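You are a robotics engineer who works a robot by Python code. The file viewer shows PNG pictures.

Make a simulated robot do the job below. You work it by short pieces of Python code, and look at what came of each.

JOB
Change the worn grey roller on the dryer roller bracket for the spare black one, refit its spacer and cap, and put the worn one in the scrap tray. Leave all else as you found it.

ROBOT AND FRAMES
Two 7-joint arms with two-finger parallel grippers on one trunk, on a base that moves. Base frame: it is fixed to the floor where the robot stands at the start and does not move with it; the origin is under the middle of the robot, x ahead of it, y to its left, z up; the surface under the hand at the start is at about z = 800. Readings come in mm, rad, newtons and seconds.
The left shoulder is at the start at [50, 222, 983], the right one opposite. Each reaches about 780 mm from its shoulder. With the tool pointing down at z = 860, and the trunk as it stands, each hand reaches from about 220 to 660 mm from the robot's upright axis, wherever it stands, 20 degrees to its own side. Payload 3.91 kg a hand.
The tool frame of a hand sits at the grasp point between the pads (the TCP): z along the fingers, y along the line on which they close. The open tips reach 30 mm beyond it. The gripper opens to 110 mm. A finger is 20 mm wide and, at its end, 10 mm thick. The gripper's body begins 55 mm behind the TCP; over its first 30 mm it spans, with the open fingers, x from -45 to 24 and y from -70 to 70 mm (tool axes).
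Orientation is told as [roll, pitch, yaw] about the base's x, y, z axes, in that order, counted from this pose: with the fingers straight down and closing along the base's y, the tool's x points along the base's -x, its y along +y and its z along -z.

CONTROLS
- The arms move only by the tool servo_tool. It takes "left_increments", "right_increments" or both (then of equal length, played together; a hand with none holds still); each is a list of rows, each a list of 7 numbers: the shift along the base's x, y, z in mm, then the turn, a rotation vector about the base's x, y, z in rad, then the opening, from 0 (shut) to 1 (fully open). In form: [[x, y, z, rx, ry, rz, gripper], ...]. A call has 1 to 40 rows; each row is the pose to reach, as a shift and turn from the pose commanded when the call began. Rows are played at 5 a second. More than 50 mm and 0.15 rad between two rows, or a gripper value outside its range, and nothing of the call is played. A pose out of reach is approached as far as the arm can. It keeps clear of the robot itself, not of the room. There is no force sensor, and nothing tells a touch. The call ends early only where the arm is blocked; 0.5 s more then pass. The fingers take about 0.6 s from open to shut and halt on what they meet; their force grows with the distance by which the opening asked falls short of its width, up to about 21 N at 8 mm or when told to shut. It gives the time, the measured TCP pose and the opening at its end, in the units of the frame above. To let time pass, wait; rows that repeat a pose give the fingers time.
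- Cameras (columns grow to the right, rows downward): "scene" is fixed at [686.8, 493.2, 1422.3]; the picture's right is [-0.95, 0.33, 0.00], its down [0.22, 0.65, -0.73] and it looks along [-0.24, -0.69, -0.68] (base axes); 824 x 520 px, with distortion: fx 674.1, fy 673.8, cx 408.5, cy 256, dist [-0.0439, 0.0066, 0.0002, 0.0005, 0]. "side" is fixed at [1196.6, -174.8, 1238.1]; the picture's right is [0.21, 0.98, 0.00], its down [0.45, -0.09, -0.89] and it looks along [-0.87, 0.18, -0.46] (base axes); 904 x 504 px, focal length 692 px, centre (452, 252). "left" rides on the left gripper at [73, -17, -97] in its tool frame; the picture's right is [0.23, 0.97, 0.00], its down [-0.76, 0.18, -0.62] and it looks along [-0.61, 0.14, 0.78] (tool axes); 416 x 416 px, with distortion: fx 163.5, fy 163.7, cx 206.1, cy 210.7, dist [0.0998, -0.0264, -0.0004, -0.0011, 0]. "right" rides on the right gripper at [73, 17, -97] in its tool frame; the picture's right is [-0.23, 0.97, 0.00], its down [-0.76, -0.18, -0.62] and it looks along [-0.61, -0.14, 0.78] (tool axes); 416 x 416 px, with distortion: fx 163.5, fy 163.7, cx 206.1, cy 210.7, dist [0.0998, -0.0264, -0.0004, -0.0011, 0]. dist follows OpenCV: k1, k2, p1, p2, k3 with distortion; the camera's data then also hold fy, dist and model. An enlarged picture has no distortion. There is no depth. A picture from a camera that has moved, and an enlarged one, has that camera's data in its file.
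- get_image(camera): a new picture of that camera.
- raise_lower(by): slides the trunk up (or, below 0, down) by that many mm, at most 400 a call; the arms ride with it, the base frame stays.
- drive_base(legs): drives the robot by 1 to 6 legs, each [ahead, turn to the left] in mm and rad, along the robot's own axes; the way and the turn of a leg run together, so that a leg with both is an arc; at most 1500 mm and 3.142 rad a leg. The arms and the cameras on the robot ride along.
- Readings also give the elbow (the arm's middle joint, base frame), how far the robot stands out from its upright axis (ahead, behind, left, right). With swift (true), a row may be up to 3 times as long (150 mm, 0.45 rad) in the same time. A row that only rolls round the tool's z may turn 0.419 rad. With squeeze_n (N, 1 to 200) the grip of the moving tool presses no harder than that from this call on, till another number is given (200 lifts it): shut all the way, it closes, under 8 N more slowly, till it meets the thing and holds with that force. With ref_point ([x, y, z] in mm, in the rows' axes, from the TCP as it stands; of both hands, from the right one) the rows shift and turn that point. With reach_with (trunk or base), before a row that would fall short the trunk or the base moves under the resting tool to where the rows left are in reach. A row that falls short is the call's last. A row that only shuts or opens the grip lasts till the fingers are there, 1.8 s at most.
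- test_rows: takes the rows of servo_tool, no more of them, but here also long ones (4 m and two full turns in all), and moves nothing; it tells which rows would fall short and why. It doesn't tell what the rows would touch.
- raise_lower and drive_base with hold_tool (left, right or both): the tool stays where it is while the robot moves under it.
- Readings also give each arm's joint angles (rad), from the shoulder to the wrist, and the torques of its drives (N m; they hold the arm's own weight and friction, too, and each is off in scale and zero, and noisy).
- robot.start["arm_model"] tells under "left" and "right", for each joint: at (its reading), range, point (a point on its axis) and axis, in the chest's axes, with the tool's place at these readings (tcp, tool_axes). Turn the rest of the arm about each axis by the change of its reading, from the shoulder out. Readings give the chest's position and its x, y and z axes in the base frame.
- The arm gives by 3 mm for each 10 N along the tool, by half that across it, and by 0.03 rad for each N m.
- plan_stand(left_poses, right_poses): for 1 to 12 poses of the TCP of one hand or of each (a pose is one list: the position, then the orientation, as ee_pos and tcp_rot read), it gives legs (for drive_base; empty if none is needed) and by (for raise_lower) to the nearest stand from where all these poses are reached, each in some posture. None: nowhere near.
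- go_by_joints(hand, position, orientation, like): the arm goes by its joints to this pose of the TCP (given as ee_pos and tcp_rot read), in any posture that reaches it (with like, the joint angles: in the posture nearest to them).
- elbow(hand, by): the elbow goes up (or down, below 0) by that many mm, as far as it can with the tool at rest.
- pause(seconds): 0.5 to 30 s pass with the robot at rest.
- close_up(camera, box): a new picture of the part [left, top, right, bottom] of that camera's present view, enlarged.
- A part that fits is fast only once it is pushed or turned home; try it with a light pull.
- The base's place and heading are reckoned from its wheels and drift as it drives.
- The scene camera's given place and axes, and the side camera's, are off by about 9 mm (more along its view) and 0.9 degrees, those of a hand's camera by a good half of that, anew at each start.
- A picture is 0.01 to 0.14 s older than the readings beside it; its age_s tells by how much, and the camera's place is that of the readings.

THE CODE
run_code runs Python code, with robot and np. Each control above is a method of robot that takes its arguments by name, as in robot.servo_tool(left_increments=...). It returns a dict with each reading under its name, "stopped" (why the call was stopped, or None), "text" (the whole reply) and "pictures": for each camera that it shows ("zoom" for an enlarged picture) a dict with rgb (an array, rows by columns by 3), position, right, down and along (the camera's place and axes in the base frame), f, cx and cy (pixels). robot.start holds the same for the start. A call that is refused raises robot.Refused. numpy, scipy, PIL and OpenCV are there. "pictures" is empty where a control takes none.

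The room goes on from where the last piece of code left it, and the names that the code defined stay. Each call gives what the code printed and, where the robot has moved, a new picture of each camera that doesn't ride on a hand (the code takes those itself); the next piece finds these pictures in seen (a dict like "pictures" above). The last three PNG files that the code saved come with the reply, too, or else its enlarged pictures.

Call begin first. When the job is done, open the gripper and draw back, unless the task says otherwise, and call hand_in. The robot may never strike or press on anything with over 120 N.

Request:
begin()

```text
The code runs in /workdir/runs/start0.
time_s: 0.0
left_ee_pos: [372.5, 156.5, 977.0]
left_tcp_rot: [0.0, 0.0, 0.001]
left_opening: 110.2
left_joint angles: [1.854, 0.721, -1.276, 1.883, -1.197, 1.948, -1.873]
left_joint torques: [11.19, -0.48, 5.67, -1.7, -0.14, -0.05, 0.1]
left_elbow: [274.2, 405.9, 1052.7]
right_ee_pos: [459.3, -244.1, 1028.9]
right_tcp_rot: [0.0, 0.0, -0.003]
right_opening: 109.9
right_joint angles: [2.042, 0.733, -1.489, 1.407, -1.265, 2.011, -2.382]
right_joint torques: [11.14, -2.0, 5.02, -1.25, -0.12, 0.1, -0.05]
right_elbow: [256.2, -404.7, 1093.3]
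trunk travel left (down, up): [-225.0, 257.0]
robot x, y, heading: [-0.6, -0.4, 0.001]
stands out: [507.0, 293.0, 470.0, 471.0]
chest position: [-0.1, -1.3, 982.4]
chest axes: [[1.0, 0.0, 0.0], [0.0, 1.0, 0.0], [0.0, 0.0, 1.0]]
at 0 s; pictures: scene, side
```

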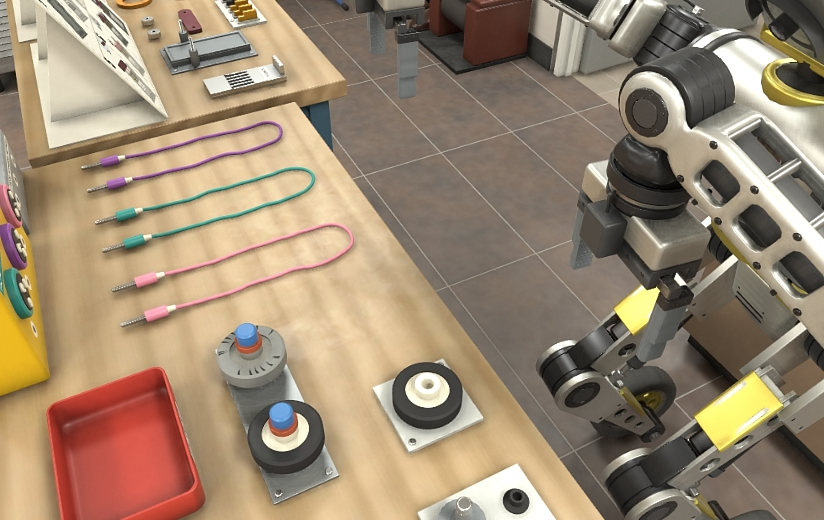

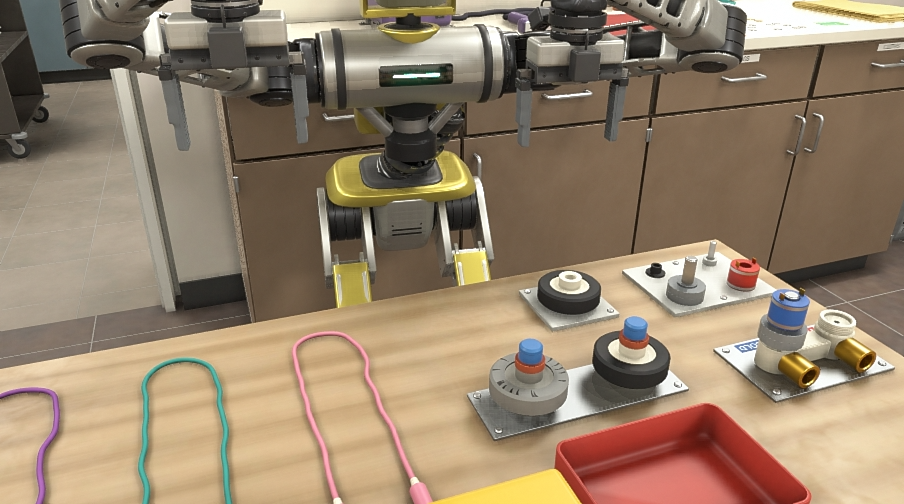

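```python
from PIL import Image
import numpy as np
print(robot.start.keys())
for k,v in robot.start['pictures'].items():
    print(k,{a:b for a,b in v.items() if a!='rgb'})
def save(p,name):
    Image.fromarray(p['rgb']).save(name)
z1=robot.close_up(camera='scene',box=[190,300,370,510]); save(z1['pictures']['zoom'],'z1.png')
z2=robot.close_up(camera='side',box=[455,290,705,445]); save(z2['pictures']['zoom'],'z2.png')
z3=robot.close_up(camera='side',box=[505,225,785,345]); save(z3['pictures']['zoom'],'z3.png')
print(z1['text'])
print(robot.start['arm_model'])
```

```text
dict_keys(['stopped', 'text', 'time_s', 'left_ee_pos', 'left_tcp_rot', 'left_opening', 'left_joint angles', 'left_joint torques', 'left_elbow', 'right_ee_pos', 'right_tcp_rot', 'right_opening', 'right_joint angles', 'right_joint torques', 'right_elbow', 'trunk travel left (down, up)', 'robot x, y, heading', 'stands out', 'chest position', 'chest axes', 'pictures', 'arm_model'])
scene {'position': array([ 686.8,  493.2, 1422.3]), 'right': array([-0.9456,  0.3252,  0.    ]), 'down': array([ 0.2226,  0.6472, -0.7291]), 'along': array([-0.2371, -0.6895, -0.6844]), 'f': 674.1, 'cx': 408.5, 'cy': 256.0, 'fy': 673.8, 'dist': array([-0.0439,  0.0066,  0.0002,  0.0005,  0.    ]), 'model': 'radial', 'age_s': 0.028}
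right {'position': array([ 385.3, -225.8, 1126.9]), 'right': array([0.2303, 0.9731, 0.0016]), 'down': array([ 0.7606, -0.1809,  0.6235]), 'along': array([ 0.607 , -0.1424, -0.7819]), 'f': 163.5, 'cx': 206.1, 'cy': 210.7, 'fy': 163.7, 'dist': array([ 0.0998, -0.0264, -0.0004, -0.0011,  0.    ]), 'model': 'radial', 'age_s': 0.047}
left {'position': array([ 299.3,  139.7, 1075.3]), 'right': array([-0.2296,  0.9732,  0.0011]), 'down': array([0.7606, 0.1787, 0.6242]), 'along': array([ 0.6072,  0.1442, -0.7814]), 'f': 163.5, 'cx': 206.1, 'cy': 210.7, 'fy': 163.7, 'dist': array([ 0.0998, -0.0264, -0.0004, -0.0011,  0.    ]), 'model': 'radial', 'age_s': 0.029}
side {'position': array([1196.6, -174.8, 1238.1]), 'right': array([0.2054, 0.9787, 0.    ]), 'down': array([ 0.4491, -0.0942, -0.8885]), 'along': array([-0.8696,  0.1825, -0.4589]), 'f': 692.4, 'cx': 452.0, 'cy': 252.0, 'age_s': 0.03}
2.43 times; it has an f, cx and cy of its own
{'left': {'at': [1.85424, 0.72047, -1.27636, 1.88356, -1.1966, 1.94779, -1.87221], 'range': [[-1.15192, 2.96706], [-0.40143, 2.56563], [-2.56563, 2.56563], [0.03491, 2.51327], [-2.86234, 2.86234], [-2.00713, 2.00713], [-3.00197, 3.00197]], 'point': [[50.0, 157.8, 0.0], [50.0, 222.2, 0.0], [114.4, 281.1, 18.8], [275.2, 404.2, 71.7], [317.8, 330.5, 112.4], [372.1, 156.8, 184.6], [372.1, 156.8, 129.6]], 'axis': [[0.0, -1.0, 0.0], [-0.2797, 0.0, 0.9601], [-0.7215, -0.6597, -0.2102], [0.4515, -0.2181, -0.8652], [-0.2774, 0.8873, -0.3684], [0.9544, 0.2985, 0.0003], [-0.0004, 0.0002, 1.0]], 'slides': [False, False, False, False, False, False, False], 'tcp': [372.2, 156.7, -5.4], 'tool_axes': [[-1.0, -0.0018, -0.0004], [-0.0018, 1.0, -0.0002], [0.0004, -0.0002, -1.0]]}, 'right': {'at': [2.04169, 0.73321, -1.48894, 1.40726, -1.26589, 2.00992, -2.38325], 'range':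 [[-1.15192, 2.96706], [-0.40143, 2.56563], [-2.56563, 2.56563], [0.03491, 2.51327], [-2.86234, 2.86234], [-2.00713, 2.00713], [-3.00197, 3.00197]], 'point': [[50.0, -157.8, 0.0], [50.0, -222.2, 0.0], [109.1, -282.0, 30.1], [258.2, -406.6, 107.8], [330.1, -364.9, 152.5], [458.9, -243.2, 235.8], [458.9, -243.1, 180.8]], 'axis': [[0.0, -1.0, 0.0], [0.4537, 0.0, -0.8912], [0.6622, -0.6693, 0.3371], [-0.5009, -0.0608, 0.8633], [0.6576, 0.6217, 0.4254], [-0.687, 0.7266, 0.0002], [0.0, 0.0003, -1.0]], 'slides': [False, False, False, False, False, False, False], 'tcp': [458.9, -243.1, 45.8], 'tool_axes': [[-1.0, 0.001, 0.0], [0.001, 1.0, 0.0003], [0.0, 0.0003, -1.0]]}}
at 0 s; pictures: z1.png, z2.png, z3.png
```

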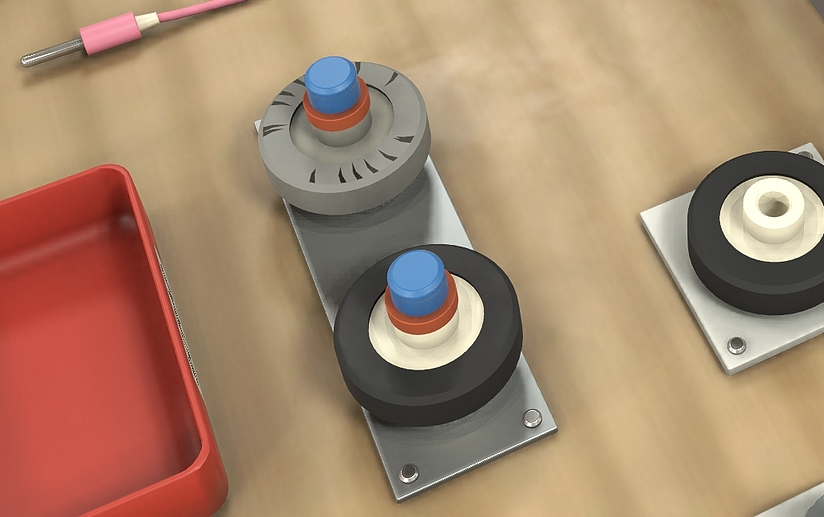

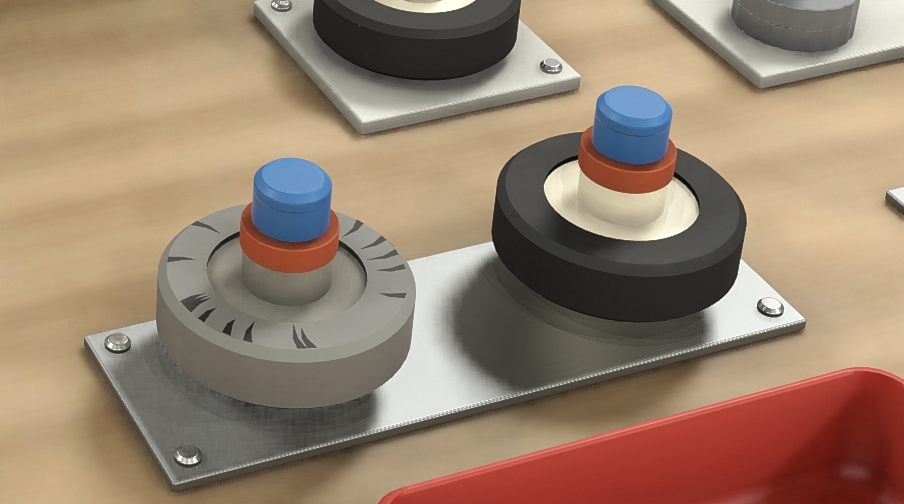

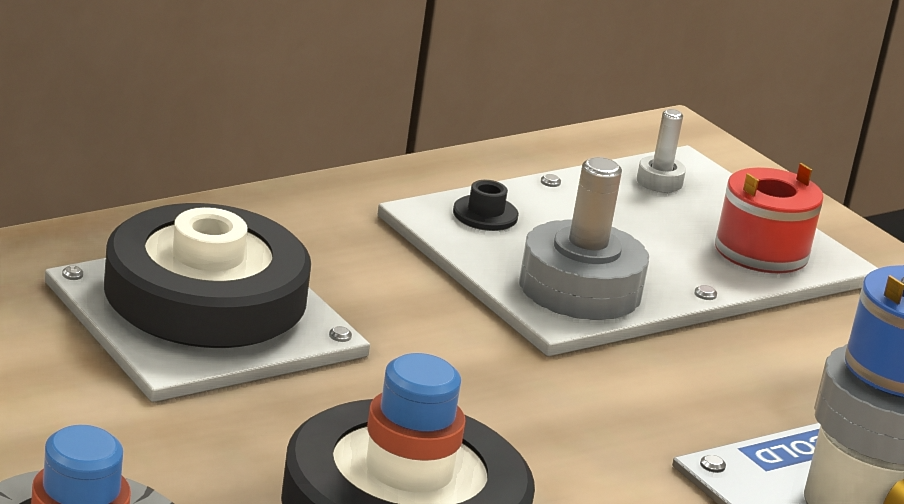

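```python
import cv2
def ray(p,u,v):
    if 'dist' in p and p.get('dist') is not None and np.any(p['dist']):
        K=np.array([[p['f'],0,p['cx']],[0,p.get('fy',p['f']),p['cy']],[0,0,1]])
        x,y=cv2.undistortPointsIter(np.array([[[u,v]]],float),K,np.array(p['dist']),None,None,(3,100,1e-9))[0,0]
    else:
        x=(u-p['cx'])/p['f']; y=(v-p['cy'])/p.get('fy',p['f'])
    d=np.array(p['along'])+x*np.array(p['right'])+y*np.array(p['down'])
    return np.array(p['position'],float), d/np.linalg.norm(d)
def tri(*rs):
    A=np.zeros((3,3));b=np.zeros(3)
    for o,d in rs:
        M=np.eye(3)-np.outer(d,d);A+=M;b+=M@o
    X=np.linalg.solve(A,b)
    return X.round(1),[round(float(np.linalg.norm(np.cross(X-o,d))),1) for o,d in rs]
def onz(p,u,v,z):
    o,d=ray(p,u,v); return o+d*(z-o[2])/d[2]
def proj(p,X):
    X=np.atleast_2d(np.array(X,float))-p['position']
    c=np.stack([X@p['right'],X@p['down'],X@p['along']],1)
    x=c[:,0]/c[:,2];y=c[:,1]/c[:,2]
    if 'dist' in p and p.get('dist') is not None:
        k1,k2,p1,p2,k3=p['dist'];r2=x*x+y*y
        s=1+k1*r2+k2*r2**2+k3*r2**3
        x,y=x*s+2*p1*x*y+p2*(r2+2*x*x),y*s+p1*(r2+2*y*y)+2*p2*x*y
    return np.stack([p['f']*x+p['cx'],p.get('fy',p['f'])*y+p['cy']],1)
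Z1=z1['pictures']['zoom'];Z2=z2['pictures']['zoom'];Z3=z3['pictures']['zoom']
print({a:b for a,b in Z1.items() if a!='rgb'})
print('cap grey',tri(ray(Z1,331,72),ray(Z2,292,176)))
print('cap black',tri(ray(Z1,416,270),ray(Z2,633,103)))
print('spare top',tri(ray(Z1,773,201),ray(Z3,210,224)))
print('screw',tri(ray(Z1,532,417),ray(Z2,770,305)), tri(ray(Z1,408,472),ray(Z2,770,305)))
print('corner',tri(ray(Z1,397,497),ray(Z2,805,320)))
print('corner sp',tri(ray(Z1,641,213),ray(Z2,361,125)), tri(ray(Z1,729,371),ray(Z2,579,77)))
for c in ['left','right']:
    r=robot.get_image(camera=c); save(r['pictures'][c],c+'.png')
z=robot.close_up(camera='side',box=[480,325,580,425]); save(z['pictures']['zoom'],'z1.png')
```

```text
{'position': array([ 686.8,  493.2, 1422.3]), 'right': array([-0.9456,  0.3252,  0.    ]), 'down': array([ 0.2226,  0.6472, -0.7291]), 'along': array([-0.2371, -0.6895, -0.6844]), 'f': 1638.7, 'cx': 727.3, 'cy': -107.2, 'age_s': 0.028}
cap grey (array([ 7.003e+02, -2.000e-01,  8.774e+02]), [3.6, 3.6])
cap black (array([684.7, 110. , 876.2]), [2.9, 2.9])
spare top (array([533.1, 102.9, 843.9]), [3.2, 3.2])
screw (array([667.8, 157.1, 798.2]), [23.1, 23.1]) (array([705.2, 154.3, 809.8]), [2.2, 2.2])
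corner (array([711.5, 162.4, 807.9]), [2.5, 2.5])
corner sp (array([582.5,  65.9, 808.6]), [3.4, 3.4]) (array([569.9, 152.6, 807.9]), [2.3, 2.3])
at 0 s; pictures: left.png, right.png, z1.png
```

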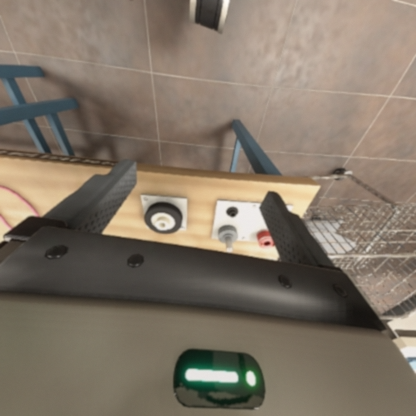

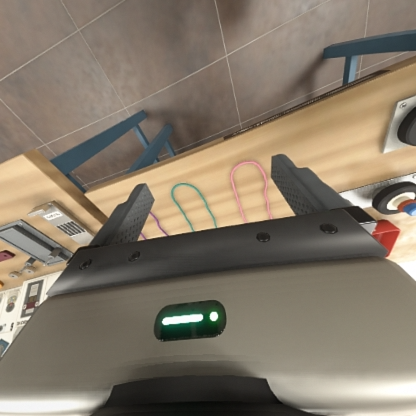

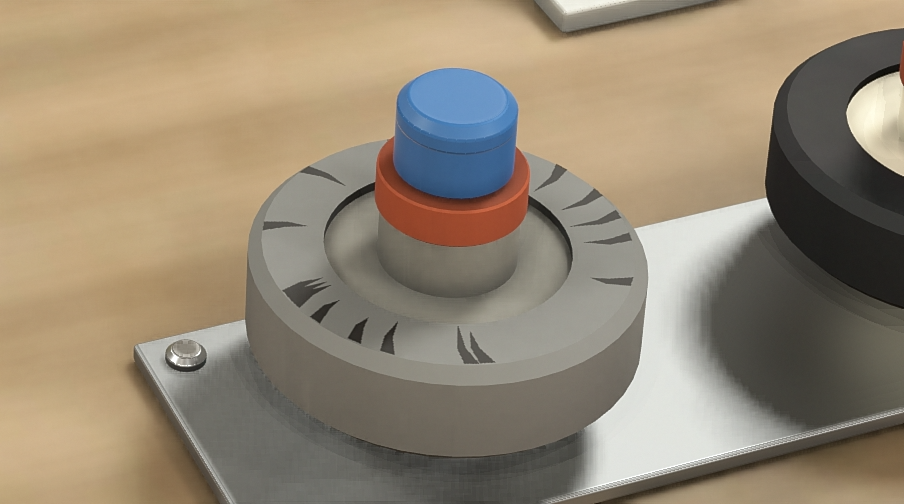

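```python
S=robot.start['pictures']['scene'];D=robot.start['pictures']['side'];L=robot.start['pictures']['left'];R=robot.start['pictures']['right']
np.set_printoptions(suppress=True,precision=2,linewidth=150)
print('tray corners',tri(ray(S,161,368),ray(D,557,445)),tri(ray(S,201,488),ray(D,709,405)))
for uv in [(161,368),(201,488),(47,408)]: print(onz(S,*uv,840))
for uv in [(557,445),(709,405),(811,497)]: print(onz(D,*uv,840))
print('edge')
for uv in [(297,103),(450,312),(598,518),(30,167)]: print(onz(S,*uv,802))
for uv in [(0,360),(450,287),(717,240),(904,370)]: print(onz(D,*uv,802))
print('legs')
for uv in [(237,122),(145,112),(170,128)]: print(onz(L,*uv,0),onz(R,*uv,0))
print('wheel', onz(L,208,25,80), onz(S,650,402,80))
print(robot.plan_stand(left_poses=[[700,0,830,0,0,0],[700,0,950,0,0,0],[533,103,820,0,0,0],[815,110,860,0,0,0],[815,110,950,0,0,0]])['text'])
z=robot.close_up(camera='left',box=[0,0,416,260]); save(z['pictures']['zoom'],'z1.png')
z=robot.close_up(camera='right',box=[0,0,416,260]); save(z['pictures']['zoom'],'z2.png')
```

```text
tray corners (array([796. ,  -6.4, 844.5]), [3.0, 3.0]) (array([771.9, 143.6, 839.5]), [2.4, 2.4])
[795.11 -13.28 840.  ]
[770.13 141.97 840.  ]
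[911.72   1.8  840.  ]
[794.72  -3.14 840.  ]
[774.87 144.15 840.  ]
[885.55 163.23 840.  ]
edge
[ 530.22 -573.34  802.  ]
[456.32 -19.4  802.  ]
[419.67 273.86 802.  ]
[ 974.62 -523.82  802.  ]
[ 515.15 -518.64  802.  ]
[463.01 -23.4  802.  ]
[411.16 374.58 802.  ]
[725.73 400.65 802.  ]
legs
[458.5  361.77   0.  ] [637.88 -91.78   0.  ]
[ 533.94 -149.89    0.  ] [ 468.54 -606.61    0.  ]
[578.43 -10.95   0.  ] [ 575.39 -497.28    0.  ]
wheel [164.3  117.51  80.  ] [-156.06 -192.62   80.  ]
legs: [[300.0, 0.0]]
by: 100.0
at 0 s; pictures: scene, side, z1.png, z2.png
```

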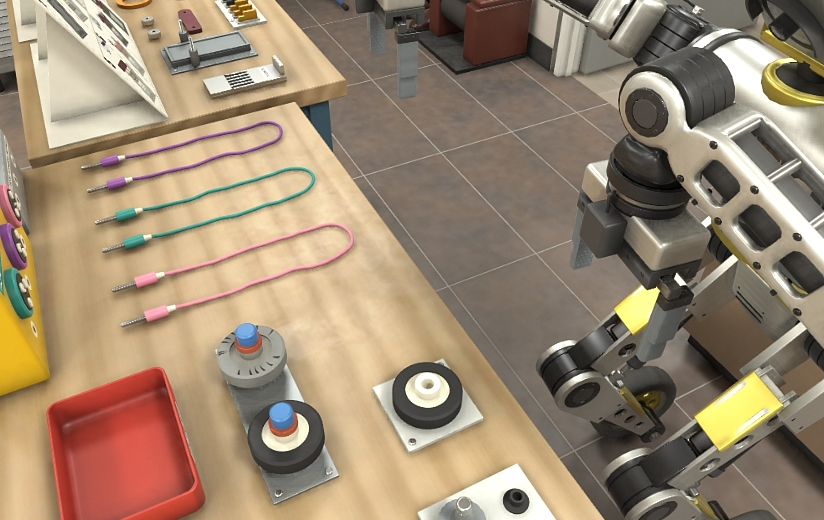

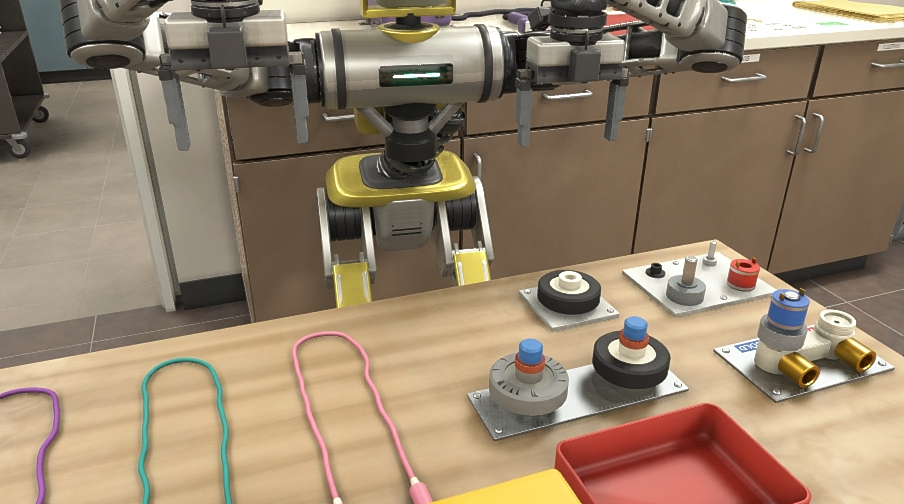

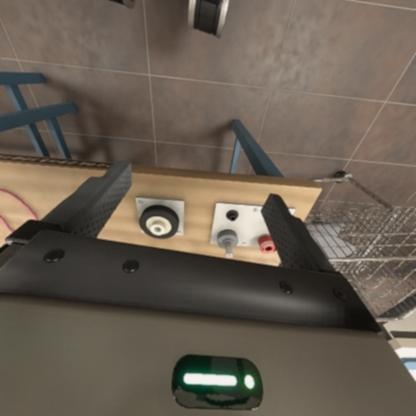

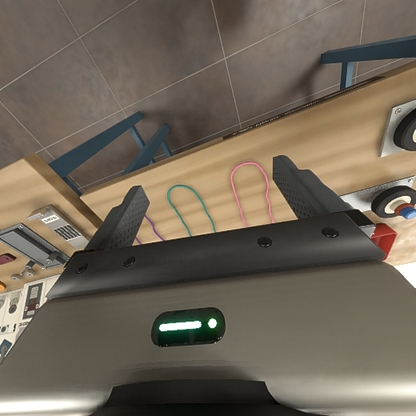

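```python
r=robot.drive_base(legs=[[240,0]]); print(r['text'])
for by in [0]:
    print(robot.plan_stand(left_poses=[[700,0,850,0,0,0],[700,0,980,0,0,0],[533,103,840,0,0,0],[533,103,950,0,0,0],[825,70,850,0,0,0],[825,70,930,0,0,0]])['text'])
r=robot.get_image(camera='left'); save(r['pictures']['left'],'left.png')
```

```text
time_s: 2.0
left_ee_pos: [609.3, 155.9, 977.6]
left_tcp_rot: [0.0, 0.0, 0.001]
left_opening: 110.2
left_joint angles: [1.854, 0.721, -1.276, 1.883, -1.197, 1.948, -1.873]
left_joint torques: [11.27, 0.03, 5.59, -1.66, -0.17, -0.09, 0.09]
left_elbow: [514.3, 403.3, 1055.4]
right_ee_pos: [698.2, -242.5, 1028.3]
right_tcp_rot: [0.0, 0.0, -0.001]
right_opening: 109.9
right_joint angles: [2.042, 0.733, -1.489, 1.407, -1.265, 2.011, -2.382]
right_joint torques: [11.47, -1.54, 4.98, -1.01, -0.12, 0.06, -0.05]
right_elbow: [500.0, -407.5, 1090.4]
trunk travel left (down, up): [-225.0, 257.0]
robot x, y, heading: [238.5, -2.0, -0.002]
stands out: [507.0, 293.0, 470.0, 471.0]
chest position: [238.2, -0.2, 982.6]
chest axes: [[1.0, 0.0007, -0.0002], [-0.0007, 1.0, 0.0], [0.0002, 0.0, 1.0]]
legs: [[0.0, -0.262]]
by: 100.0
at 2 s; pictures: scene, side, left.png
```

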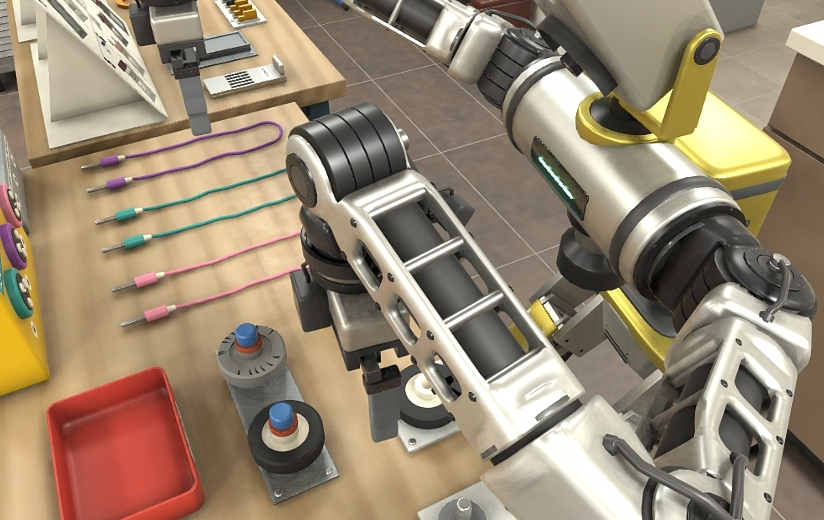

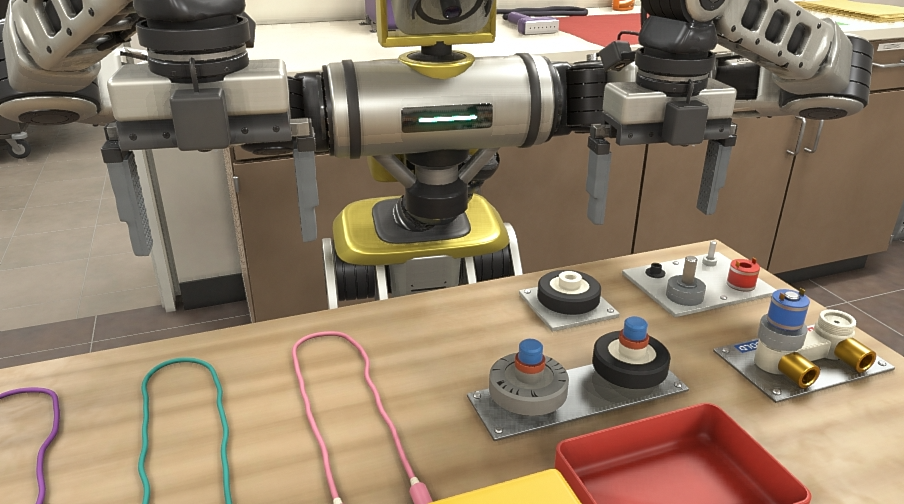

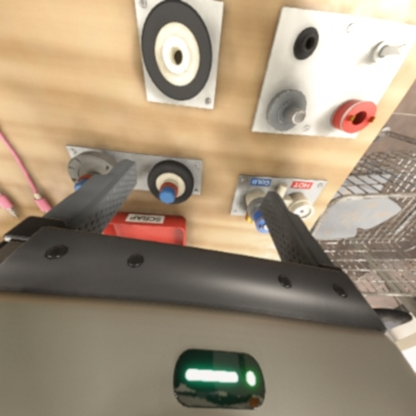

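```python
from scipy.spatial.transform import Rotation as Rot
st=robot.raise_lower(by=100); print(st['text'])
def tst(hand,pts,yaw=0):
    p0=np.array(st[hand+'_ee_pos'])
    for p in pts:
        rows=[list(np.array(p,float)-p0)+[0,0,yaw,1]]
        t=robot.test_rows(**{hand+'_increments':rows})['text']
        print(hand,p,yaw,t.replace('\n',' | ')[:400])
pts=[[700,0,850],[700,0,980],[533,103,840],[533,103,950],[825,70,850],[825,70,930],[600,-60,835]]
tst('left',pts); tst('right',pts)
```

```text
time_s: 3.7
left_ee_pos: [612.4, 157.2, 1077.6]
left_tcp_rot: [0.0, 0.0, 0.002]
left_opening: 110.2
left_joint angles: [1.859, 0.721, -1.281, 1.881, -1.194, 1.946, -1.874]
left_joint torques: [11.57, -0.94, 5.92, -2.1, -0.05, 0.05, 0.08]
left_elbow: [513.6, 404.4, 1156.7]
right_ee_pos: [699.8, -243.3, 1128.4]
right_tcp_rot: [0.0, 0.0, -0.001]
right_opening: 109.9
right_joint angles: [2.047, 0.731, -1.496, 1.403, -1.264, 2.009, -2.386]
right_joint torques: [11.67, -2.74, 5.28, -1.41, -0.06, 0.18, -0.07]
right_elbow: [497.1, -404.0, 1191.1]
trunk travel left (down, up): [-325.0, 157.0]
robot x, y, heading: [240.5, -0.2, -0.001]
stands out: [508.0, 293.0, 470.0, 471.0]
chest position: [239.4, -0.1, 1081.9]
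chest axes: [[1.0, 0.0007, -0.0001], [-0.0007, 1.0, 0.0], [0.0001, 0.0, 1.0]]
left [700, 0, 850] 0 every row is in reach
left [700, 0, 980] 0 every row is in reach
left [533, 103, 840] 0 every row is in reach
left [533, 103, 950] 0 every row is in reach
left [825, 70, 850] 0 every row is in reach
left [825, 70, 930] 0 every row is in reach
left [600, -60, 835] 0 every row is in reach
right [700, 0, 850] 0 every row is in reach
right [700, 0, 980] 0 every row is in reach
right [533, 103, 840] 0 every row is in reach
right [533, 103, 950] 0 every row is in reach
right [825, 70, 850] 0 right hand would fall short: row 1 (row 1: joint 2 at its end (1 is at the shoulder); short by 37.0 mm and 0.0 rad; no clear posture reaches the last pose from here; it does with the base 100.0 mm ahead and 0.0 to the left; it does with the tool turned by [0.367, -0.367, 0.0] rad about the base axes; with reach_with the robot looks for a place from which the rows are in reach)
right [825, 70, 930] 0 right hand would fall short: row 1 (row 1: the arm is stretched; short by 36.0 mm and 0.0 rad; no clear posture reaches the last pose from here; it does with the base 100.0 mm ahead and 0.0 to the left; it does with the tool turned by [0.367, -0.367, 0.0] rad about the base axes; with reach_with the robot looks for a place from which the rows are in reach)
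right [600, -60, 835] 0 every row is in reach
at 4 s; pictures: scene, side
```

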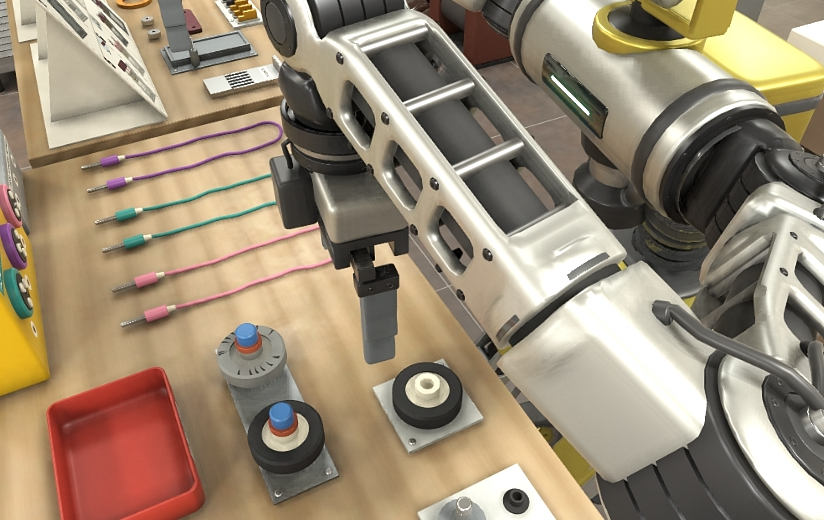

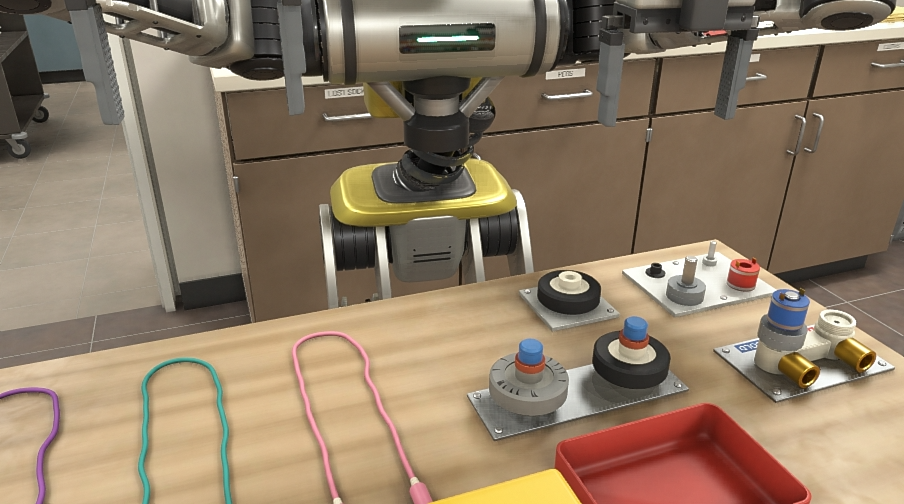

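```python
cmd={'left':dict(p=np.array([612.4,156.8,1077.4]),R=Rot.identity(),g=1.0),
     'right':dict(p=np.array([699.5,-243.5,1128.5]),R=Rot.identity(),g=1.0)}
log=[]
last=None
def mv(hand,p=None,rpy=None,g=None,step=30,astep=0.12,hold=1,quiet=False,**kw):
    global last
    c=cmd[hand]
    p=c['p'].copy() if p is None else np.array(p,float)
    Rt=c['R'] if rpy is None else (rpy if isinstance(rpy,Rot) else Rot.from_euler('xyz',rpy))
    g=c['g'] if g is None else g
    dp=p-c['p']; rv=(Rt*c['R'].inv()).as_rotvec()
    n=int(max(1,np.ceil(np.linalg.norm(dp)/step),np.ceil(np.linalg.norm(rv)/astep)))
    assert n+hold<=40,n
    rows=[[float(x) for x in list(dp*i/n)+list(rv*i/n)+[g]] for i in range(1,n+1)]
    rows+= [rows[-1]]*hold
    r=robot.servo_tool(**{hand+'_increments':rows},**kw)
    c['p']=p;c['R']=Rt;c['g']=g
    last=r
    e=np.array(r[hand+'_ee_pos'])-p
    er=(Rot.from_euler('xyz',r[hand+'_tcp_rot'])*Rt.inv()).as_rotvec()
    log.append((hand,p.copy(),e,er))
    if not quiet or r['stopped']:
        print(hand,'cmd',p,'err',e,'rot err(mrad)',(er*1000).round(0),'open',r[hand+'_opening'],'stopped',r['stopped'],'base',r['robot x, y, heading'],'chest',r['chest position'])
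    return r
def zoom(cam,X,half,name=None,full=None):
    p=robot.get_image(camera=cam)['pictures'][cam] if full is None else full
    u,v=proj(p,X)[0]
    H,W=p['rgb'].shape[:2]
    hw=half*W/H
    u=min(max(u,hw),W-hw); v=min(max(v,half),H-half)
    z=robot.close_up(camera=cam,box=[int(round(u-hw)),int(round(v-half)),int(round(u+hw)),int(round(v+half))])['pictures']['zoom']
    if name: save(z,name)
    return z
r=mv('left',[700,0,1000])
r=mv('left',[700,0,950])
print(r['text'])
r=robot.get_image(camera='left'); save(r['pictures']['left'],'left.png')
a=zoom('left',[700,0,877],50,'z1.png')
```

```text
left cmd [ 700.    0. 1000.] err [-0.3  0.2  0.9] rot err(mrad) [0. 0. 2.] open 110.2 stopped None base [240.5, -0.2, -0.001] chest [239.3, -0.1, 1081.9]
left cmd [700.   0. 950.] err [-1.5  1.   2. ] rot err(mrad) [ 0. -2.  1.] open 110.2 stopped None base [240.5, -0.2, -0.001] chest [239.2, -0.0, 1081.9]
time_s: 6.9
left_ee_pos: [698.5, 1.0, 952.0]
left_tcp_rot: [0.0, -0.002, 0.001]
left_opening: 110.2
left_joint angles: [1.766, 0.209, -1.637, 1.429, -1.379, 1.571, -1.927]
left_joint torques: [14.34, 1.41, 6.44, -0.9, -0.1, 0.02, 0.1]
left_elbow: [579.8, 264.3, 1138.1]
right_ee_pos: [698.2, -243.5, 1129.6]
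right_tcp_rot: [0.0, 0.0, -0.001]
right_opening: 109.9
right_joint angles: [2.047, 0.731, -1.494, 1.403, -1.262, 2.011, -2.386]
right_joint torques: [11.4, -2.15, 4.81, -1.06, -0.08, 0.1, -0.06]
right_elbow: [497.4, -407.5, 1190.7]
left joints allow a turn about the tool's z of: [1.047, -5.411]
trunk travel left (down, up): [-325.0, 157.0]
robot x, y, heading: [240.5, -0.2, -0.001]
stands out: [507.0, 293.0, 324.0, 470.0]
chest position: [239.2, -0.0, 1081.9]
chest axes: [[1.0, 0.0007, 0.0001], [-0.0007, 1.0, 0.0], [-0.0001, 0.0, 1.0]]
at 7 s; pictures: scene, side, left.png, z1.png
```

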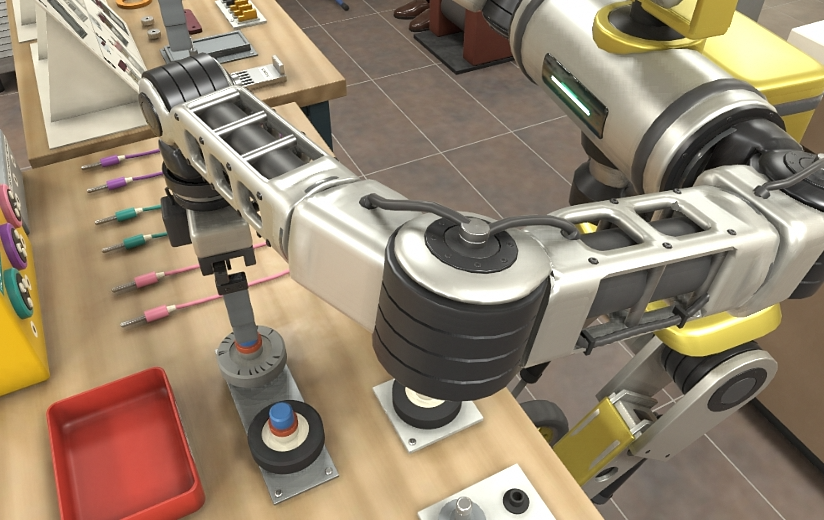

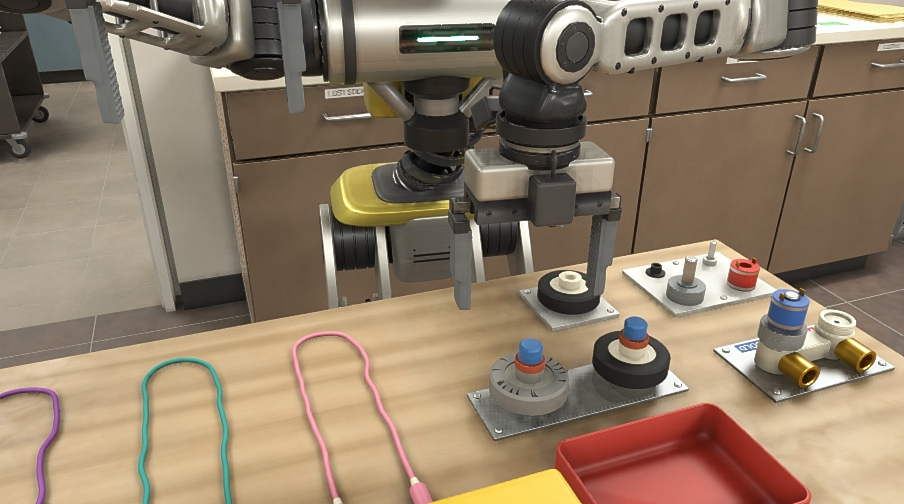

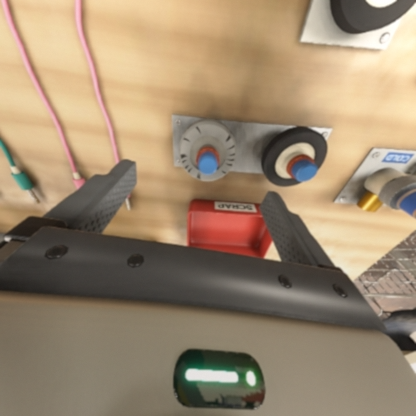

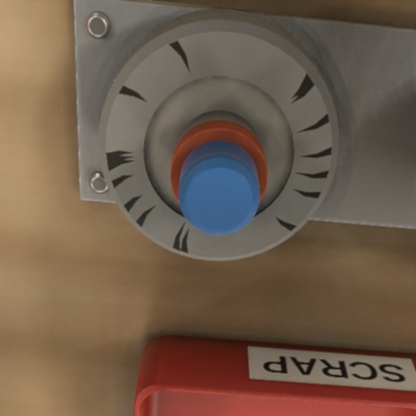

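```python
from PIL import ImageDraw
R0=np.array([[-1,0,0],[0,1,0],[0,0,-1.]])
def toolR(hand): return cmd[hand]['R'].as_matrix()@R0
views=[]
def snap(hand,targets,half=36):
    full=robot.get_image(camera=hand)
    rd=last
    v=dict(hand=hand,p=cmd[hand]['p'].copy(),R=toolR(hand),full=full['pictures'][hand],z={})
    for n,X in targets.items():
        u,w=proj(v['full'],X)[0]
        if 0<u<416 and 0<w<240:
            v['z'][n]=zoom(hand,X,half,full=v['full'])
    views.append(v);return v
def sheet(ims,name,cols=3):
    h=max(i.shape[0] for i in ims);w=max(i.shape[1] for i in ims)
    rows=(len(ims)+cols-1)//cols
    o=np.zeros((rows*h,cols*w,3),np.uint8)
    for k,i in enumerate(ims):
        o[(k//cols)*h:(k//cols)*h+i.shape[0],(k%cols)*w:(k%cols)*w+i.shape[1]]=i
    Image.fromarray(o).save(name)
T={'g':[700,0,860],'b':[685,110,860],'s':[533,103,835]}
snap('left',T)
mv('left',[700,0,950],[0,0,np.pi/2],astep=0.14,hold=2); snap('left',T)
mv('left',[700,0,950],[0,0,np.pi-0.0001],astep=0.14,hold=2); snap('left',T)
mv('left',[700,0,920],hold=2); snap('left',T)
mv('left',[700,0,920],[0,0,np.pi/2],astep=0.14,hold=2); snap('left',T)
mv('left',[700,0,920],[0,0,0],astep=0.14,hold=2); snap('left',T)
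sheet([v['z']['g']['rgb'] for v in views],'z1.png')
sheet([v['full']['rgb'] for v in views],'z2.png')
a=zoom('side',[700,0,880],50,'z3.png')
```

```text
left cmd [700.   0. 950.] err [-1.5 -0.5  0. ] rot err(mrad) [2. 4. 2.] open 110.2 stopped None base [240.5, -0.2, -0.001] chest [238.8, 0.0, 1085.0]
left cmd [700.   0. 950.] err [-1.2 -0.9  1.4] rot err(mrad) [1. 3. 4.] open 110.2 stopped None base [240.5, -0.2, -0.001] chest [239.5, 0.7, 1083.0]
left cmd [700.   0. 920.] err [-2.3  0.9 -1. ] rot err(mrad) [ 2.  3. -1.] open 110.2 stopped None base [240.5, -0.2, -0.001] chest [239.3, 0.6, 1083.0]
left cmd [700.   0. 920.] err [-0.5  0.  -0.1] rot err(mrad) [ 1. -4.  2.] open 110.2 stopped None base [240.5, -0.2, -0.001] chest [239.2, -1.8, 1083.8]
left cmd [700.   0. 920.] err [-0.7 -0.2 -0.1] rot err(mrad) [-1. -2. -1.] open 110.2 stopped None base [240.5, -0.2, -0.001] chest [239.4, 0.8, 1081.6]
at 20 s; pictures: scene, side, z1.png, z2.png, z3.png
```

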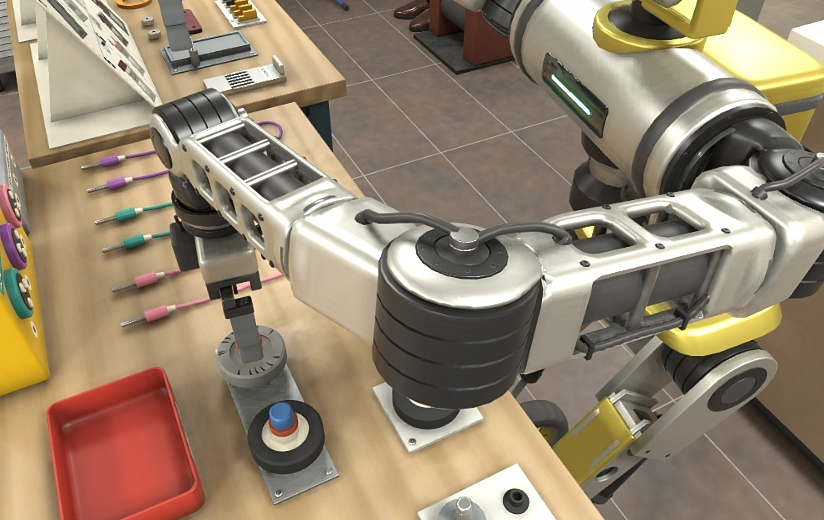

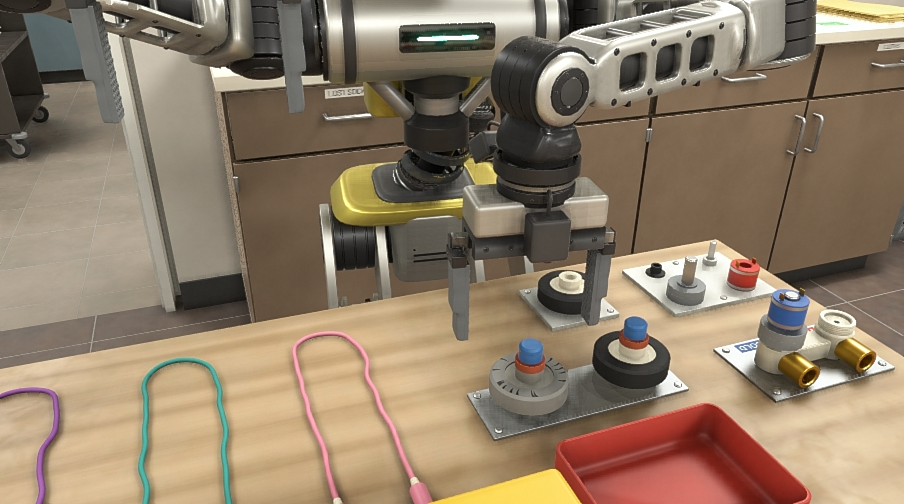

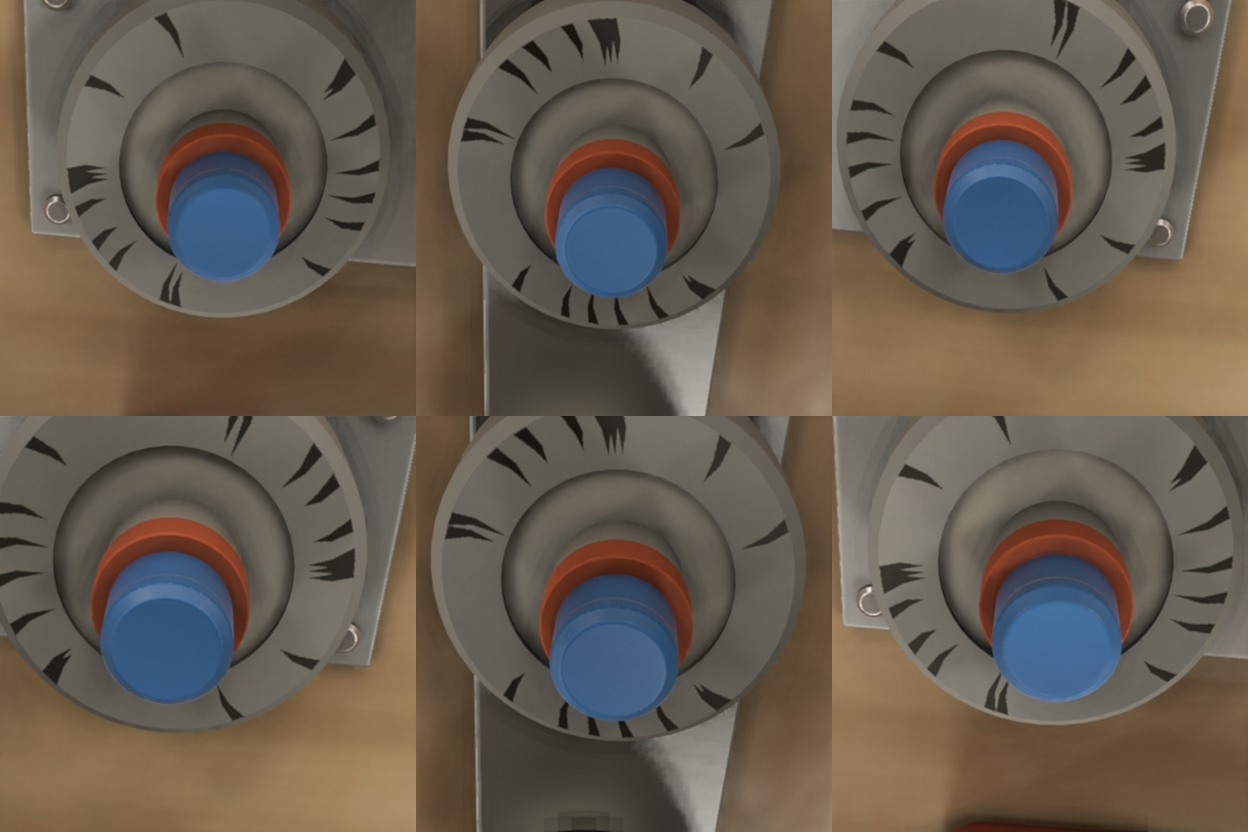

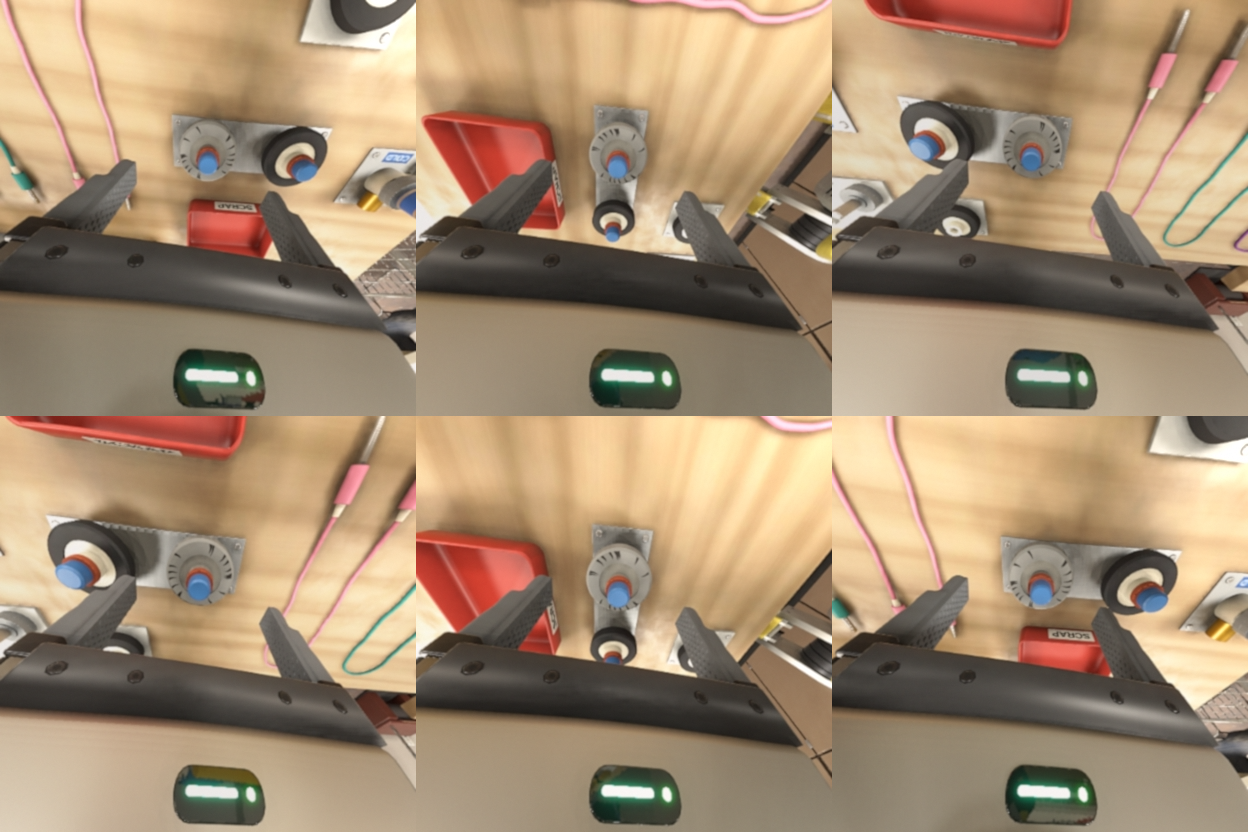

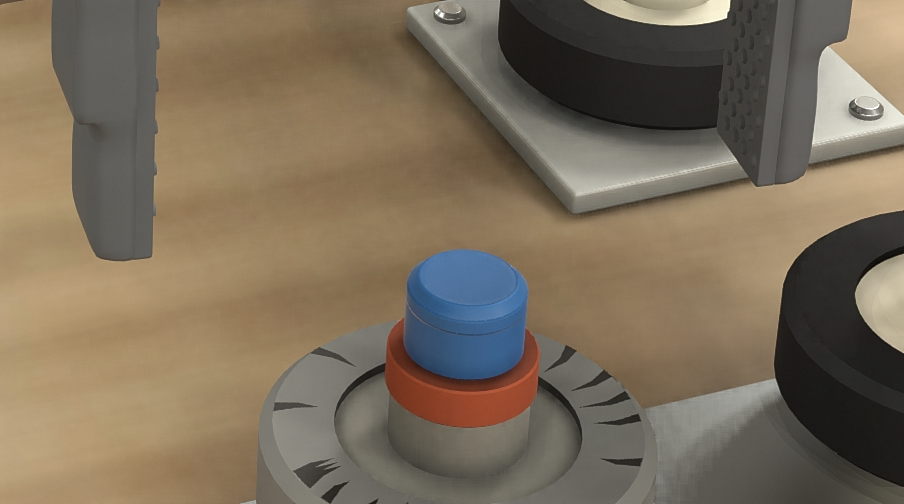

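```python
from scipy.optimize import least_squares
# nominal mount
Rt0=Rot.from_euler('xyz',robot.start['left_tcp_rot']).as_matrix()@R0
C0=Rt0.T@np.stack([L['right'],L['down'],L['along']],1)
u_,s_,vt_=np.linalg.svd(C0);C0=u_@vt_
t0=np.array([73,-17,-97.])
def hcam(v,z,m,dp=np.zeros(3),dr=np.zeros(3)):
    Rv=Rot.from_rotvec(dr).as_matrix()@v['R']
    C=Rv@C0@Rot.from_rotvec(m[3:6]).as_matrix()
    q=dict(z);q['position']=v['p']+dp+Rv@(t0+m[:3]);q['right']=C[:,0];q['down']=C[:,1];q['along']=C[:,2]
    return q
def blob(rgb,kind,near=None):
    im=rgb.astype(np.float32)
    im=cv2.resize(im,None,fx=3,fy=3,interpolation=cv2.INTER_CUBIC)
    r,g,b=im[...,0],im[...,1],im[...,2]
    if kind=='blue': m=(b-r)>0.12*(b+r)
    if kind=='orange': m=(r-g)>0.30*(r+g)
    n,lab,stt,cen=cv2.connectedComponentsWithStats(m.astype(np.uint8))
    if n<2: return None
    if near is None: k=1+np.argmax(stt[1:,4])
    else:
        ok=[i for i in range(1,n) if stt[i,4]>2000]
        k=min(ok,key=lambda i:np.linalg.norm(cen[i]/3-near))
    ys,xs=np.nonzero(lab==k)
    P=np.stack([xs,ys],1)
    P=cv2.convexHull(P.astype(np.int32))[:,0,:]
    return (P+0.5)/3-0.5
TH=np.linspace(0,2*np.pi,36,endpoint=False);DIR=np.stack([np.cos(TH),np.sin(TH)],1)
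AA=np.linspace(0,2*np.pi,120,endpoint=False)
def circ(x,y,z,r): return np.stack([x+r*np.cos(AA),y+r*np.sin(AA),np.full_like(AA,z)],1)
def capmodel(x,y,z1,r,h,c): return np.vstack([circ(x,y,z1-h,r),circ(x,y,z1-c,r),circ(x,y,z1,r-c)])
def sup(P): return (P@DIR.T).max(0)
obs=[]
for i,v in enumerate(views):
    for n in 'gb':
        if n in v['z']:
            z=v['z'][n]; P=blob(z['rgb'],'blue')
            if P is None: continue
            if P.min()<2 or P.max()>413: print('edge',i,n); continue
            if (i,n)==(4,'b'): continue
            obs.append((i,n,sup(P)))
print([(i,n) for i,n,_ in obs])
def res(x):
    m=x[:6];cg=x[6:9];cb=x[9:12];r,h,c=x[12:15];E=x[15:].reshape(-1,6)
    out=[]
    for i,n,s in obs:
        q=hcam(views[i],views[i]['z'][n],m,E[i,:3],E[i,3:])
        out.append((sup(proj(q,capmodel(*(cg if n=='g' else cb),r,h,c)))-s)/1.5)
    out+= [m[:3]/3,m[3:]/0.006,(E[:,:3]/0.5).ravel(),(E[:,3:]/0.002).ravel(),[(cg[2]-cb[2])/0.3]]
    return np.concatenate(out)
x0=np.r_[np.zeros(6),700,0,877,685,110,877,11,17,2,np.zeros(6*len(views))]
sol=least_squares(res,x0,x_scale=np.r_[[1]*3,[.01]*3,[1]*9,([1]*3+[.01]*3)*len(views)])
x=sol.x;print('mount',x[:3],x[3:6]*1000,'g',x[6:9],'b',x[9:12],'r,h,c',x[12:15]);print(x[15:].reshape(-1,6)*[1,1,1,1000,1000,1000])
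print(np.sqrt(np.mean(sol.fun[:36*len(obs)]**2))*1.5)
cov=np.linalg.inv(sol.jac.T@sol.jac);print(np.sqrt(np.diag(cov))[:15])
MOUNT=x[:6].copy()
```

```text
[(0, 'g'), (0, 'b'), (1, 'g'), (1, 'b'), (2, 'g'), (2, 'b'), (3, 'g'), (3, 'b'), (4, 'g'), (5, 'g'), (5, 'b')]
mount [-3.86  3.19  0.09] [ 6.37 -1.23 -1.7 ] g [701.07   5.26 878.1 ] b [685.76 112.59 878.03] r,h,c [10.55 13.5   1.48]
[[ 0.11  0.85  0.54  0.8   0.    1.02]
 [-0.09 -0.89 -0.67 -1.12  0.22 -0.29]
 [-0.11 -0.39  0.29  0.34  0.05  1.13]
 [-0.6   0.33  0.17  0.34  0.34 -0.98]
 [ 0.76  0.25 -0.37  0.16 -0.59 -0.06]
 [-0.08 -0.15  0.03 -0.26  0.22 -0.82]]
0.7550638136368997
[1.18 0.57 3.   0.   0.   0.   0.23 0.24 4.64 0.74 1.7  4.65 0.16 2.64 2.66]
at 20 s; pictures: none, as the robot has not moved
```

```python
mv('left',[701,5.2,915],g=0.4,hold=4)
a=zoom('side',[700,5,865],42,'z1.png')
print({k:v for k,v in a.items() if k!='rgb'})
print(proj(a,[[711,5.2-22,885],[711,5.2+22,885],[701,5.2,878],[691,5.2+22,885]]))
v=snap('left',{'g':[701,5,880]},half=50); save(v['z']['g'],'z2.png')
b=zoom('scene',[700,5,875],44,'z3.png')
```

```text
left cmd [701.    5.2 915. ] err [-2.2  1.1 -0.2] rot err(mrad) [-1. -2.  1.] open 44.3 stopped None base [240.5, -0.2, -0.001] chest [239.4, 0.7, 1081.6]
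{'position': array([1196.6, -174.8, 1238.1]), 'right': array([0.21, 0.98, 0.  ]), 'down': array([ 0.45, -0.09, -0.89]), 'along': array([-0.87,  0.18, -0.46]), 'f': 4145.0, 'cx': -29.9, 'cy': -346.7, 'age_s': 0.018}
[[341.18 199.27]
 [623.73 164.56]
 [460.13 183.18]
 [579.27  92.33]]
at 21 s; pictures: scene, side, z1.png, z2.png, z3.png
```

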